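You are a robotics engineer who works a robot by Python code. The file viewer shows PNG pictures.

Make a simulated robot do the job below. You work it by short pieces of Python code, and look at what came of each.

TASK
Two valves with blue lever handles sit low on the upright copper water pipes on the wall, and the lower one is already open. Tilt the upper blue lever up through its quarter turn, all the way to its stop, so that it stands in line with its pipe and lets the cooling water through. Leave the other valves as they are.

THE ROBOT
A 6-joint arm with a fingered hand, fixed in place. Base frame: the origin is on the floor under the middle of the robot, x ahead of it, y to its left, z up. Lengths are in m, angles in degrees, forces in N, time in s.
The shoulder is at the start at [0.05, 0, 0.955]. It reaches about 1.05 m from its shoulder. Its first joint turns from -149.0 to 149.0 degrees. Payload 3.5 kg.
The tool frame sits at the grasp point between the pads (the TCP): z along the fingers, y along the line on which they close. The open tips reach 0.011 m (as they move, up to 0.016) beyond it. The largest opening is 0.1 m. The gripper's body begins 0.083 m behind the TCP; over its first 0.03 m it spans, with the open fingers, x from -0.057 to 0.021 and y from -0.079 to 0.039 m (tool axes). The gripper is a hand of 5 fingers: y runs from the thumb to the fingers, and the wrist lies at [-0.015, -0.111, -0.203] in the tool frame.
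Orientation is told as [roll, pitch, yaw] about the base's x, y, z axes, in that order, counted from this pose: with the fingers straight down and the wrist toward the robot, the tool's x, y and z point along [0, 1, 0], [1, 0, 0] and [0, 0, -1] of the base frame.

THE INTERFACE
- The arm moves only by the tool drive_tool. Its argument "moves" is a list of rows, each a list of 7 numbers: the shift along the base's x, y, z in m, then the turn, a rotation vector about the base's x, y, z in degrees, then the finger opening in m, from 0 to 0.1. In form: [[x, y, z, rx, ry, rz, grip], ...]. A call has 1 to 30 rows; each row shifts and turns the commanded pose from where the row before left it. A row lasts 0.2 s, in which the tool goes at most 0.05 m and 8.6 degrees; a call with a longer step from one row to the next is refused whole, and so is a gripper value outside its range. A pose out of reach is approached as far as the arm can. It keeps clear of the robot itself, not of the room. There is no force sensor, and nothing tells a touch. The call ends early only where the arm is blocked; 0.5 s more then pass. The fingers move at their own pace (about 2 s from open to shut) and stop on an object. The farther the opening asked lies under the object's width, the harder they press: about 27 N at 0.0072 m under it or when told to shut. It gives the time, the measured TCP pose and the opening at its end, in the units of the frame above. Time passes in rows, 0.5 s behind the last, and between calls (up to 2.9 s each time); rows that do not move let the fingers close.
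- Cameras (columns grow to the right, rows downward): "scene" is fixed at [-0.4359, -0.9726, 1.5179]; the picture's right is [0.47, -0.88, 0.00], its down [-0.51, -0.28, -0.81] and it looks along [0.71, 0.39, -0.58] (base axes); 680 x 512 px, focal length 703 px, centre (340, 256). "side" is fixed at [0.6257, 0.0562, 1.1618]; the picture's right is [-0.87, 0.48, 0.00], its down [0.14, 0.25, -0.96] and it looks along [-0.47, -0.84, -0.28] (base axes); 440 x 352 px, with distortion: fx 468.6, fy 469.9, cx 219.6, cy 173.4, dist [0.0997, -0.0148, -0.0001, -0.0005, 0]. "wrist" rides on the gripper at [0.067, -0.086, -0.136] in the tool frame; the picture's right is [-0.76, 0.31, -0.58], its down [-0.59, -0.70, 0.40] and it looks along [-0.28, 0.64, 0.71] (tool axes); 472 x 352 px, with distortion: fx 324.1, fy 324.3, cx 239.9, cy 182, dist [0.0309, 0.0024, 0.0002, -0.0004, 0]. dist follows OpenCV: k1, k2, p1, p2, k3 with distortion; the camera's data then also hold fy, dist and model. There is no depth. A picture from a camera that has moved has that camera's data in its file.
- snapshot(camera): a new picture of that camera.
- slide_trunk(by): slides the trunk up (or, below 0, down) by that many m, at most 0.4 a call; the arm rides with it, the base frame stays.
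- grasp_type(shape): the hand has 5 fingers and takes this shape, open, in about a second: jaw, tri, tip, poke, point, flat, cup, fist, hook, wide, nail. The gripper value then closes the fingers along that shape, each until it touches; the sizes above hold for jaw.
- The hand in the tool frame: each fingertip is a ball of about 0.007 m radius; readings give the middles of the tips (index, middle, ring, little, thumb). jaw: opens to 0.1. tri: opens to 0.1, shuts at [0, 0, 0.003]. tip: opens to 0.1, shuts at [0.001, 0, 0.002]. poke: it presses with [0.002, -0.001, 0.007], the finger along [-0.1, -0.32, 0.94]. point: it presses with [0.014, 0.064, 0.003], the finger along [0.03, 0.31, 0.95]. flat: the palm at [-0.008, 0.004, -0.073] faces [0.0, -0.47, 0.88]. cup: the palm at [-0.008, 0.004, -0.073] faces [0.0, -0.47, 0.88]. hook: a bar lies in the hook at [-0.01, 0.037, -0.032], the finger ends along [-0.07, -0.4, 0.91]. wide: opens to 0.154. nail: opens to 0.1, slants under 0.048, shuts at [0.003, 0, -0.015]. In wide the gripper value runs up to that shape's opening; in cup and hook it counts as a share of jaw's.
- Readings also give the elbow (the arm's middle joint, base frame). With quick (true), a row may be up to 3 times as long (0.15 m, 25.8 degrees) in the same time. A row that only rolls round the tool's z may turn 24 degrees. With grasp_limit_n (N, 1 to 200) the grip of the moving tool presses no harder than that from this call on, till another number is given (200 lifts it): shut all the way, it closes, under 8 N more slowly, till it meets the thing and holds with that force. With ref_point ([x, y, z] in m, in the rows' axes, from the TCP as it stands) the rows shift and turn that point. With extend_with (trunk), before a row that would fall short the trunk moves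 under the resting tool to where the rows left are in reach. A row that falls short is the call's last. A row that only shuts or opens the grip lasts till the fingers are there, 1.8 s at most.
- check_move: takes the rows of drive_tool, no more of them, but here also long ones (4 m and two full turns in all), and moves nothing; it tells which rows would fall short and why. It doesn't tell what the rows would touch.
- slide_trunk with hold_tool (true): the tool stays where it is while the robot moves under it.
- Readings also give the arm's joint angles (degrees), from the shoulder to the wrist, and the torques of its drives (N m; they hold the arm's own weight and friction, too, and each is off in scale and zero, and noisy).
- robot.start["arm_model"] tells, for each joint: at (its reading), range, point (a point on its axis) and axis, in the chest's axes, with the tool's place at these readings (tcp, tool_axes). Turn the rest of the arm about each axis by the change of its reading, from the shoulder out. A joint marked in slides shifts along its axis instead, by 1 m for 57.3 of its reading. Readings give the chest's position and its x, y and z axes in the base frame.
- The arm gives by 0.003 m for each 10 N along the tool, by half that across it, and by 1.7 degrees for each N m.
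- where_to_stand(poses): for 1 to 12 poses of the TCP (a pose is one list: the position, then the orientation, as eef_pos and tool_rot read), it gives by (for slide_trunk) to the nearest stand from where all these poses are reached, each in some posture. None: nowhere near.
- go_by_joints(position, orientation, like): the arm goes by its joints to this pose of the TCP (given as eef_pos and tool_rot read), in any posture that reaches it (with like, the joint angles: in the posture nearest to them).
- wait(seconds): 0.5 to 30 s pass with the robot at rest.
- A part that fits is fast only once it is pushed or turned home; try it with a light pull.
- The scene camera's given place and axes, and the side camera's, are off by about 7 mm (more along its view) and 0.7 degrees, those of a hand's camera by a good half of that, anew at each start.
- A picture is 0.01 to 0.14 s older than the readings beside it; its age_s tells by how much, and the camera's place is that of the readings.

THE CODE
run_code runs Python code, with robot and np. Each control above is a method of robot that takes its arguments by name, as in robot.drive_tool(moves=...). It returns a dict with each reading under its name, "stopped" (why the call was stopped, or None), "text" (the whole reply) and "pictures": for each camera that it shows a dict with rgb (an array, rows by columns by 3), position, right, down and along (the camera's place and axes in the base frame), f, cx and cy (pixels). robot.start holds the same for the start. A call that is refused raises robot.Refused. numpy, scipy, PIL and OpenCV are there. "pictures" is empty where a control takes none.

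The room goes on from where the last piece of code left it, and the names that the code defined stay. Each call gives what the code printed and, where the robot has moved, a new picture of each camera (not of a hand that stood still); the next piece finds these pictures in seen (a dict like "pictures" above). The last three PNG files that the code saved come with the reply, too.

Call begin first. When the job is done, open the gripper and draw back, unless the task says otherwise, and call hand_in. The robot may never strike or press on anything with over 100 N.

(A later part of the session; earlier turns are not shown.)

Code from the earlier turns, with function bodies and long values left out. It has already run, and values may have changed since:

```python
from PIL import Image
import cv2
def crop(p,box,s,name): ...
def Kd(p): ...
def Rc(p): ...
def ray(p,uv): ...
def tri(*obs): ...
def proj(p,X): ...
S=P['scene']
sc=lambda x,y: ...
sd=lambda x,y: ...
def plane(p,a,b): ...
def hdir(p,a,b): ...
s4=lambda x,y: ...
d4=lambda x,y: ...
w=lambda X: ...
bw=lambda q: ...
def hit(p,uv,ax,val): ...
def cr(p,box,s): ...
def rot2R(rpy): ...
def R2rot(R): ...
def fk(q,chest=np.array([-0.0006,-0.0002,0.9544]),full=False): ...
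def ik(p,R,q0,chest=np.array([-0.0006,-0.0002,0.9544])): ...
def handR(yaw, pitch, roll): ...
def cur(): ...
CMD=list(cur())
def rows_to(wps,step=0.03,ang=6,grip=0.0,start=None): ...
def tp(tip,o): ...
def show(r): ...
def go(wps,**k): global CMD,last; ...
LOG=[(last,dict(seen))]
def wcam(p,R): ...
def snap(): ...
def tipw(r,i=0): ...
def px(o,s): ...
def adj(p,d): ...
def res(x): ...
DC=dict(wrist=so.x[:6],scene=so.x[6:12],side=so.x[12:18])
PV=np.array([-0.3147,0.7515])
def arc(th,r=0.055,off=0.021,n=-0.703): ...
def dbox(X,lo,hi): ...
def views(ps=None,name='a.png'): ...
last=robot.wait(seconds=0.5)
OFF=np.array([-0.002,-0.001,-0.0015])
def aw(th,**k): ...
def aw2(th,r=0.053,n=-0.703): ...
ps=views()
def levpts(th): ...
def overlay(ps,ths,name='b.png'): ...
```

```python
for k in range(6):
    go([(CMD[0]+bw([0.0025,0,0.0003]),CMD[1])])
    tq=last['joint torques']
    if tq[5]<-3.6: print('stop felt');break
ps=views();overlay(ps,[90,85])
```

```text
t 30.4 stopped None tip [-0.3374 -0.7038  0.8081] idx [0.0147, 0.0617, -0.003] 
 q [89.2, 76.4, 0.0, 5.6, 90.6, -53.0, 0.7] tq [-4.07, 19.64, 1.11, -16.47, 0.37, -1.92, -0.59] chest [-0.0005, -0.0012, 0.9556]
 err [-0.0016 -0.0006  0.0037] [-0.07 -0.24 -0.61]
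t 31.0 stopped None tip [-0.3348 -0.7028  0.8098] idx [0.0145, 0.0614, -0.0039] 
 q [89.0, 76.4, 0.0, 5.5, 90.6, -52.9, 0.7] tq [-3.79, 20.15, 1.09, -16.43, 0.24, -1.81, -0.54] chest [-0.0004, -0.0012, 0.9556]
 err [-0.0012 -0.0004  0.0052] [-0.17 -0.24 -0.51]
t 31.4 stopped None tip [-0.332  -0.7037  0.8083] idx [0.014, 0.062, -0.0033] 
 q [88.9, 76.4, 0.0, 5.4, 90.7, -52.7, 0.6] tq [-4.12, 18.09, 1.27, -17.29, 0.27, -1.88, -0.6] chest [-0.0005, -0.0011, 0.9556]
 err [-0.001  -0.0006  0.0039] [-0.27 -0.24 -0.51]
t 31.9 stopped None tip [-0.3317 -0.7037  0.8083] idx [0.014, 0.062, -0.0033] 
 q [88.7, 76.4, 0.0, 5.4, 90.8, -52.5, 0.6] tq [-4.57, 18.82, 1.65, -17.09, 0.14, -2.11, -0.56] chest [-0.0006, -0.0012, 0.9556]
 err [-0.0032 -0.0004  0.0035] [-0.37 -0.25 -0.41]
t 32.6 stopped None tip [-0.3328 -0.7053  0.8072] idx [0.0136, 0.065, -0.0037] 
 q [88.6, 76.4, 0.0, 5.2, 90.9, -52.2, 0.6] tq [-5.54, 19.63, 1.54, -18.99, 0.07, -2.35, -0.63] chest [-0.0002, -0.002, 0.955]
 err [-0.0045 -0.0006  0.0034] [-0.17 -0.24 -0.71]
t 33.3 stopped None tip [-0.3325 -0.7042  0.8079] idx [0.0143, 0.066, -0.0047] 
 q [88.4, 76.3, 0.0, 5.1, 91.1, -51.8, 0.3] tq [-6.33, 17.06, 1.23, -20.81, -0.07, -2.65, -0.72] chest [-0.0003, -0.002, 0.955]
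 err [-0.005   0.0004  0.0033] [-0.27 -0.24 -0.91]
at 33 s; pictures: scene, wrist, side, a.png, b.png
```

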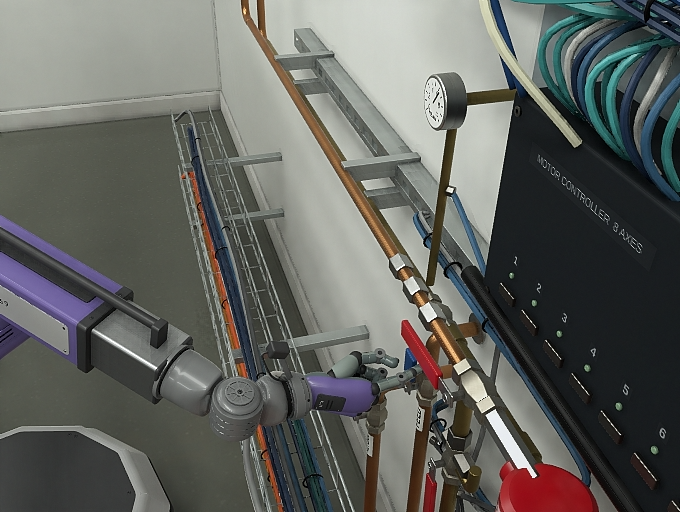

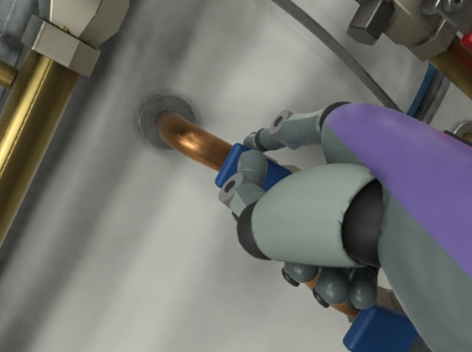

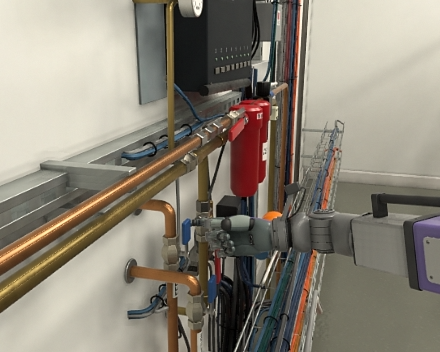

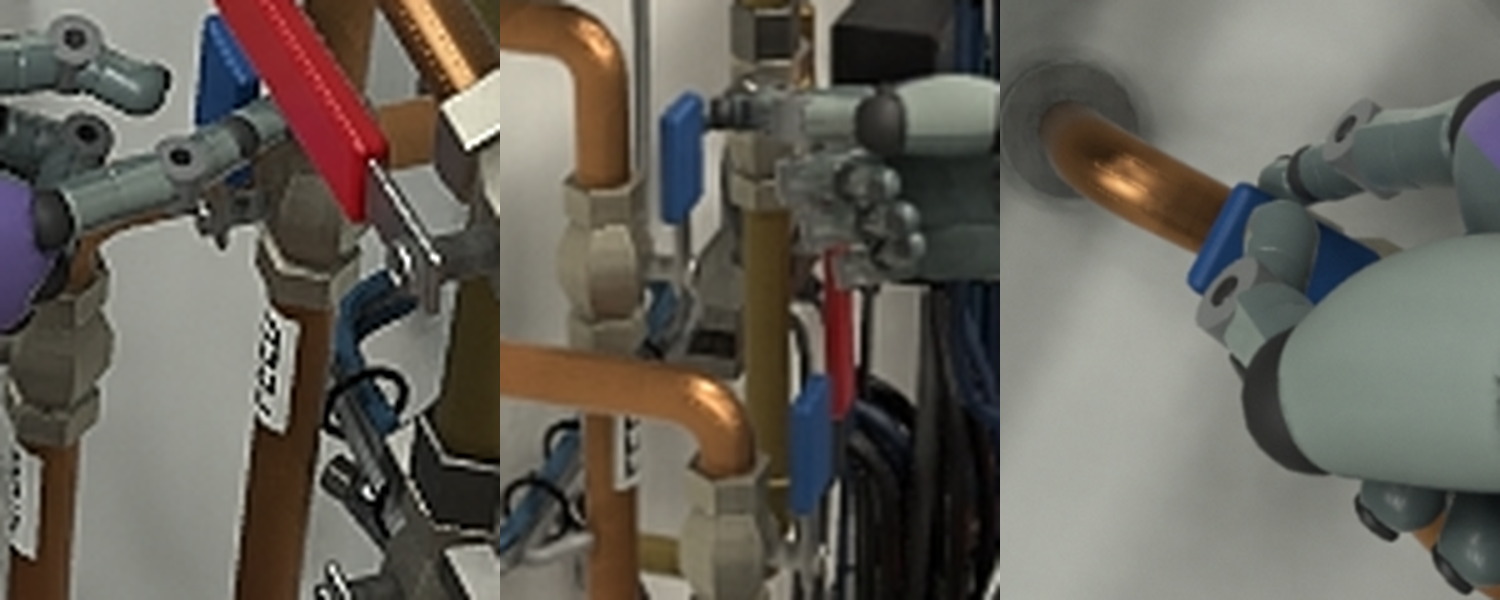

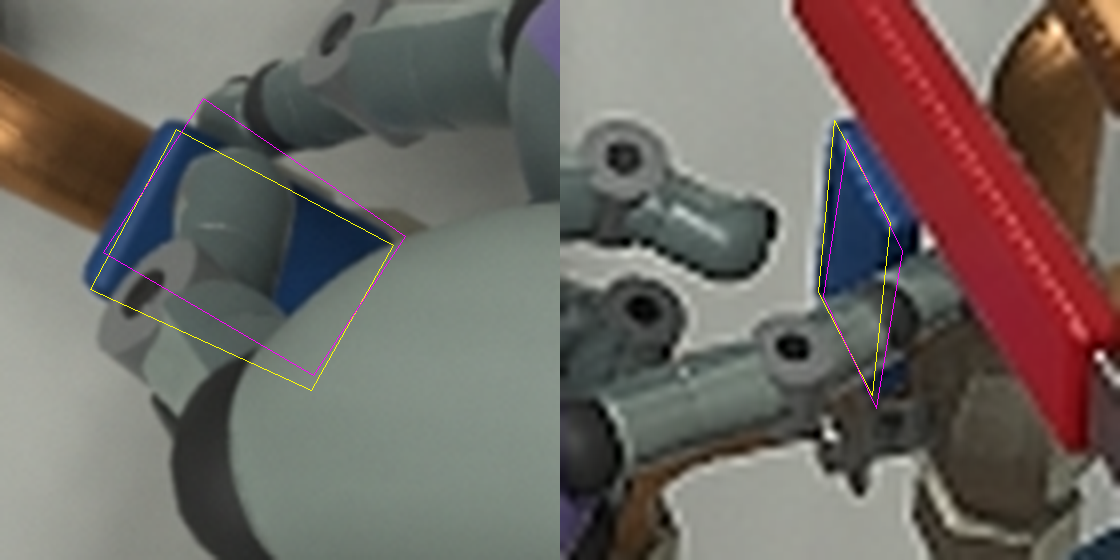

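```python
go([(CMD[0]+bw([-0.028,0,0]),CMD[1])],step=0.005)
go([(CMD[0]+bw([-0.005,0.06,0.005]),CMD[1])],step=0.012)
go([tp((-0.39,-0.59,0.82),(10,20,45))],step=0.02)
last=robot.wait(seconds=2)
ps=views();overlay(ps,[90])
Image.fromarray(np.hstack([cr(LOG[1][1]['wrist'],(70,30,270,350),3),cr(ps['wrist'],(70,30,270,350),3)])).save('c.png')
```

```text
t 35.0 stopped None tip [-0.3347 -0.6944  0.8094] idx [0.0107, 0.0449, 0.0021] 
 q [90.3, 76.7, 0.0, 6.2, 89.9, -54.3, 1.1] tq [-1.82, 22.47, 1.48, -8.6, 0.59, -0.67, -0.31] chest [-0.0007, -0.001, 0.9541]
 err [0.0006 0.0002 0.0031] [-0.16 -0.34 -0.23]
t 36.7 stopped None tip [-0.3549 -0.6416  0.8128] idx [0.0138, 0.0617, -0.0046] 
 q [95.1, 76.4, 0.0, 4.1, 88.9, -59.1, 0.7] tq [-1.32, 21.07, 1.46, -6.63, 0.75, -0.25, -0.26] chest [-0.0007, -0.0009, 0.9541]
 err [0.0019 0.0007 0.0028] [-0.07 -0.14 -0.08]
t 39.2 stopped None tip [-0.3887 -0.5878  0.8245] idx [0.0138, 0.0617, -0.0046] 
 q [102.8, 82.6, 0.0, 4.9, 71.5, -66.6, -44.6] tq [-1.22, 21.14, 1.57, -3.88, 0.81, 0.03, -0.1] chest [-0.0009, -0.0009, 0.9541]
 err [0.0022 0.0007 0.0032] [-0.12 -0.1  -0.11]
at 41 s; pictures: scene, wrist, side, a.png, b.png, c.png
```

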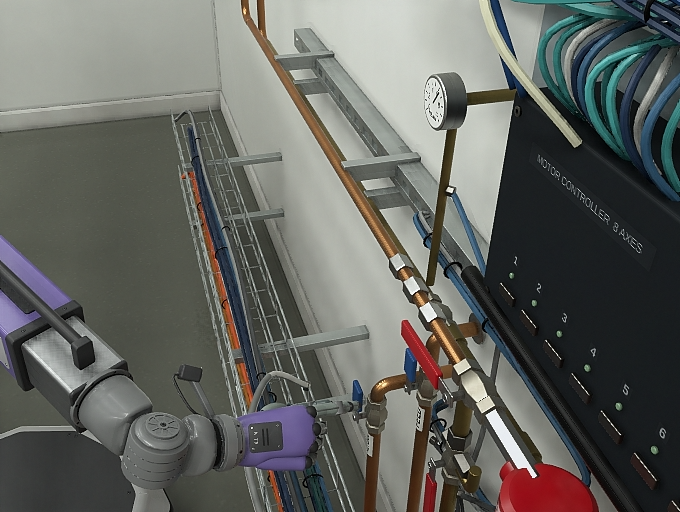

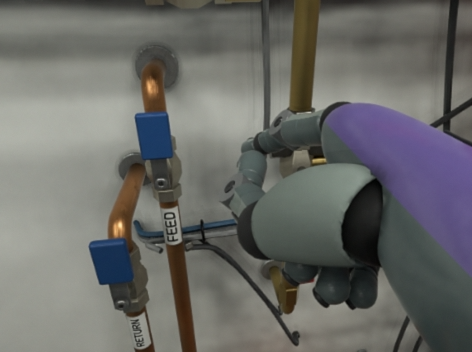

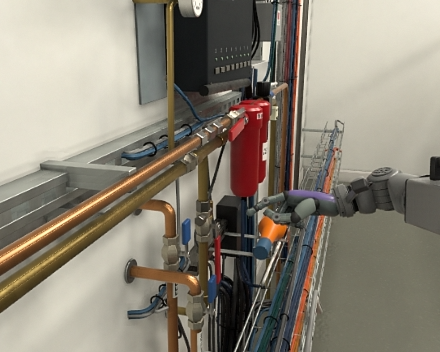

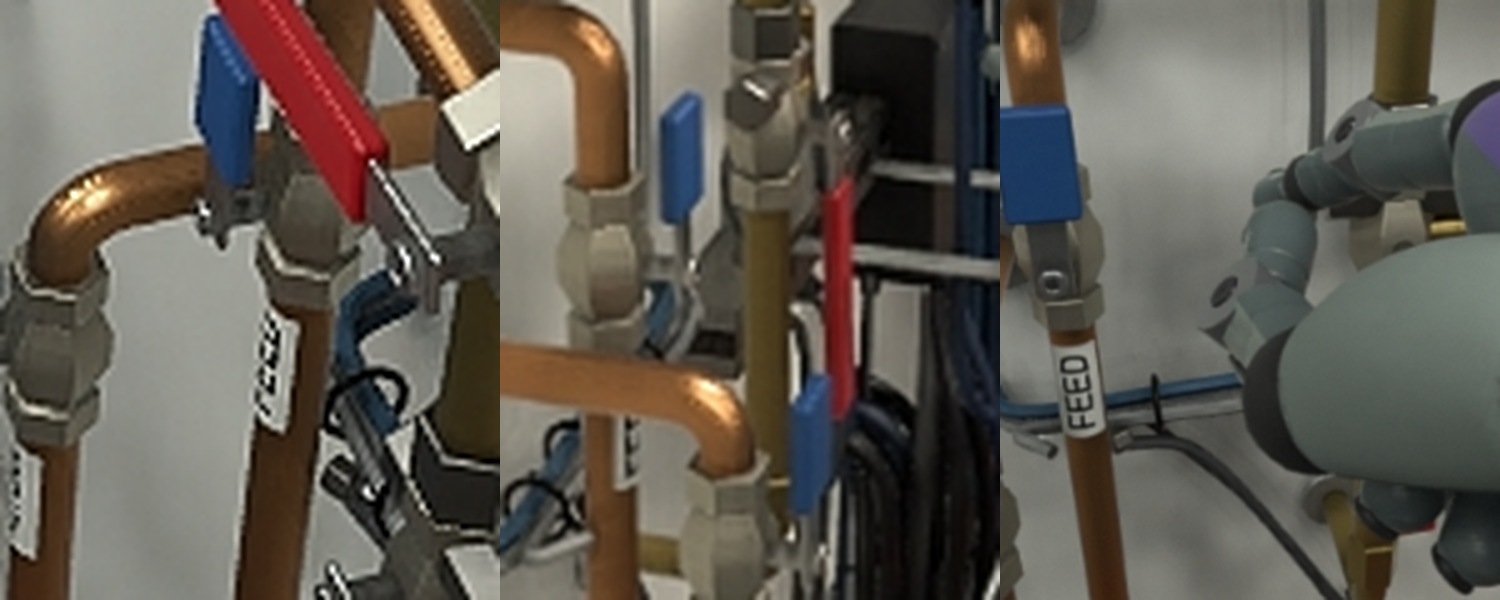

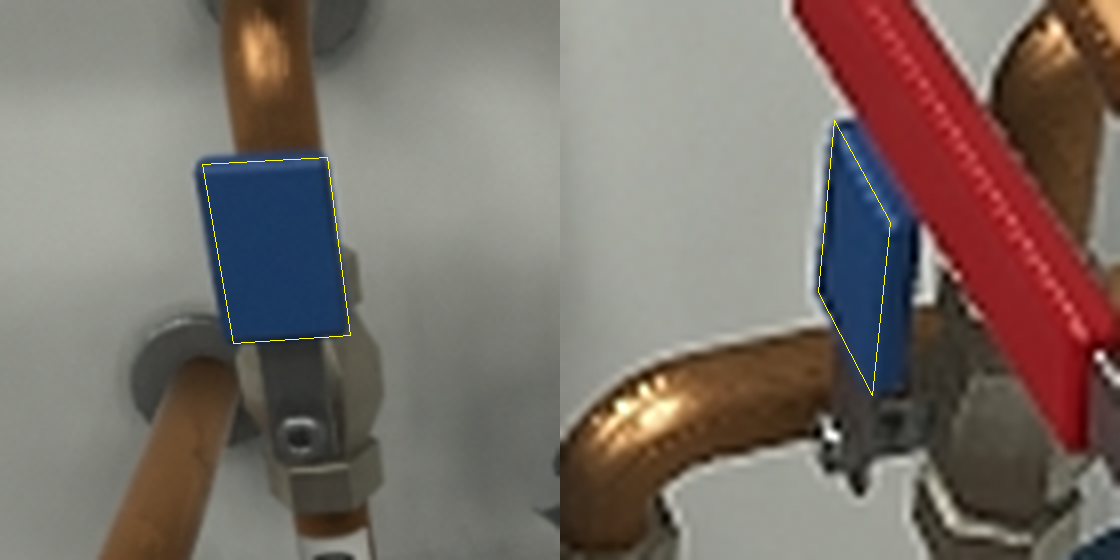

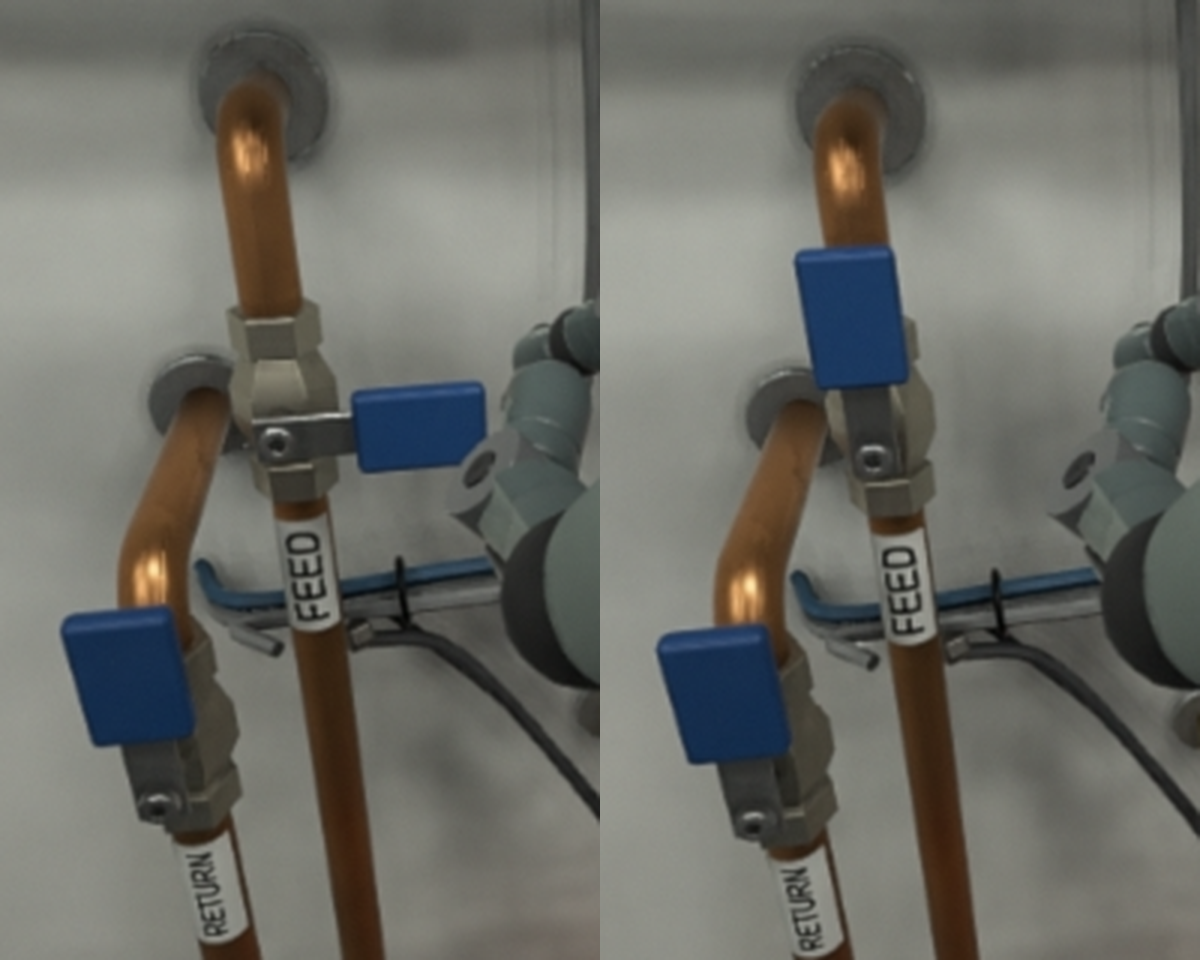

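```python
go([tp((-0.39,-0.54,0.85),(12,22,42))],step=0.02)
last=robot.grasp_type(shape='jaw');print(last['grip_width'],last['shape'])
last=robot.wait(seconds=2)
ps=snap();overlay(ps,[90])
Image.fromarray(np.hstack([cr(S,(330,300,510,512),3),cr(ps['scene'],(330,300,510,512),3)])).save('a.png')
```

```text
t 42.4 stopped None tip [-0.3892 -0.538   0.8544] idx [0.0138, 0.0617, -0.0046] 
 q [107.5, 86.5, 0.0, 3.9, 68.3, -74.2, -45.6] tq [-0.88, 21.67, 1.39, -2.38, 0.83, 0.03, -0.05] chest [-0.001, -0.0008, 0.9541]
 err [0.0017 0.0006 0.0031] [-0.09 -0.15 -0.06]
0.0988 jaw
at 45 s; pictures: scene, wrist, side, b.png, a.png
```

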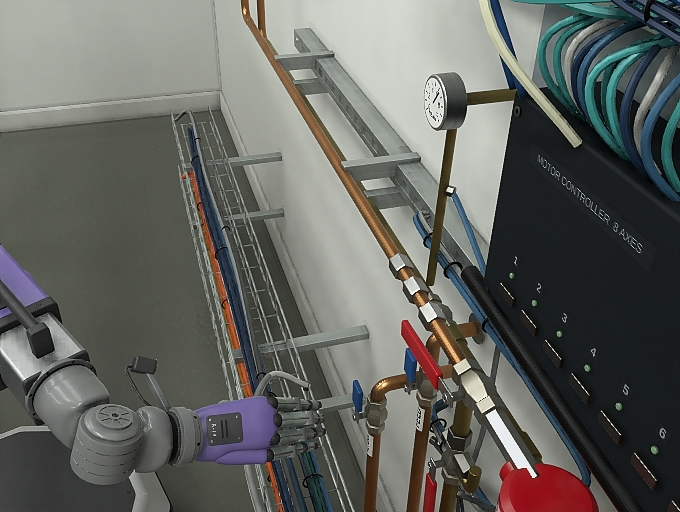

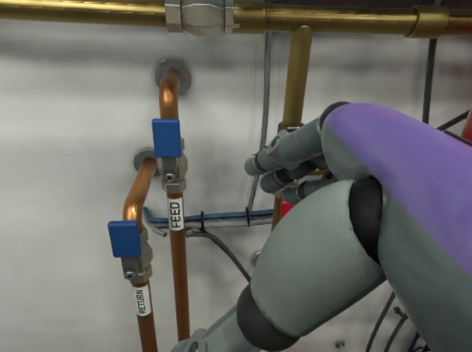

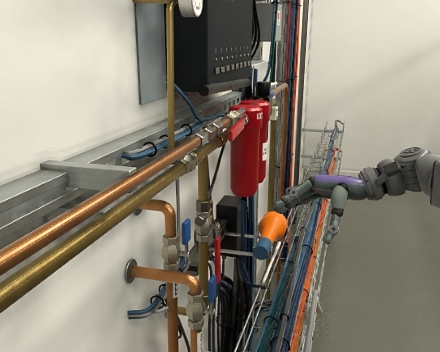

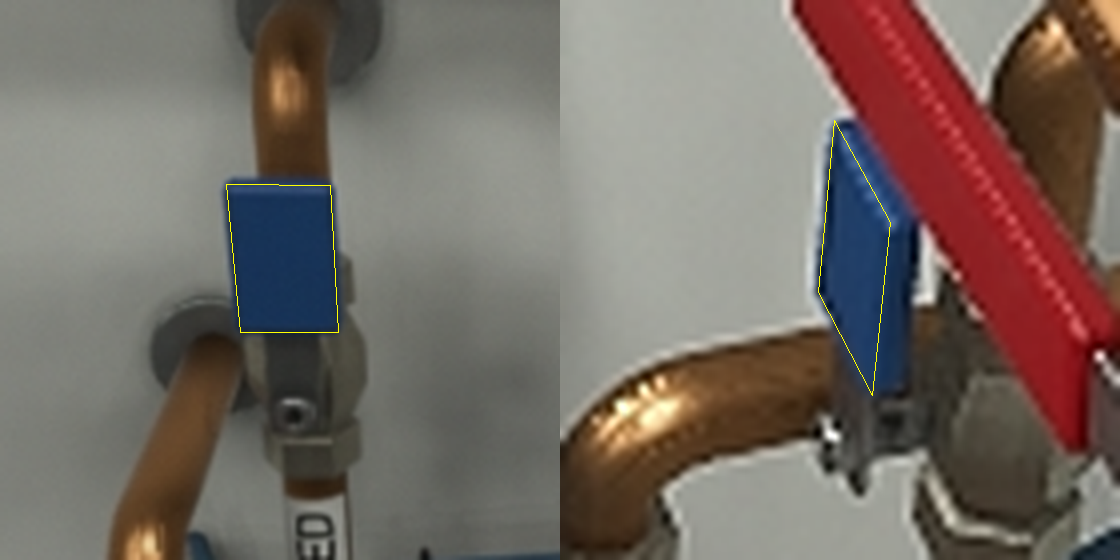

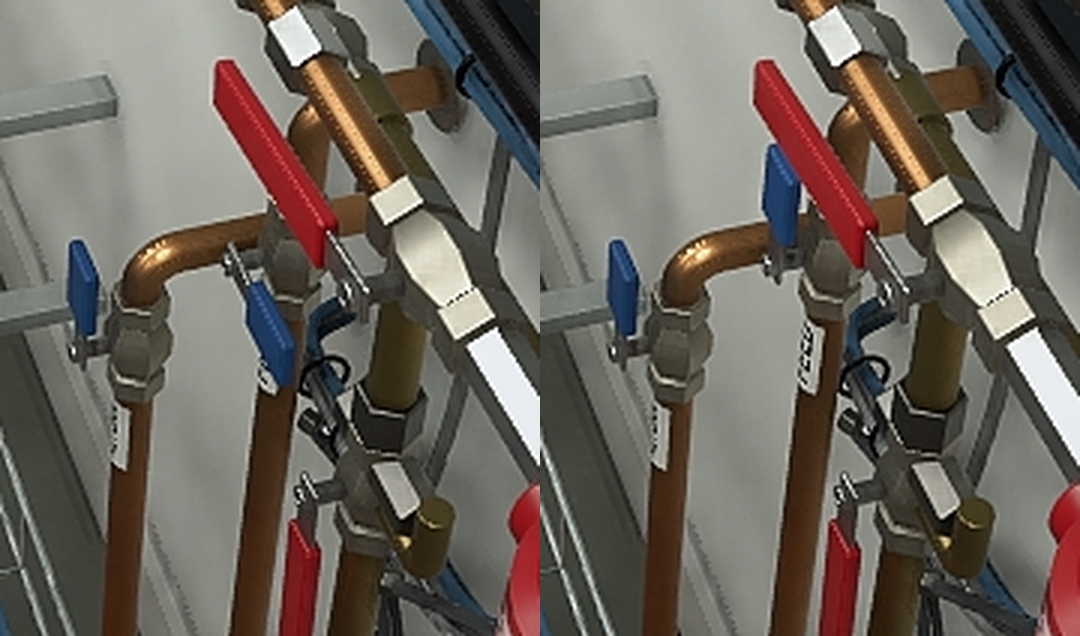

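Request:
hand_in()

```text
Handed in.
```

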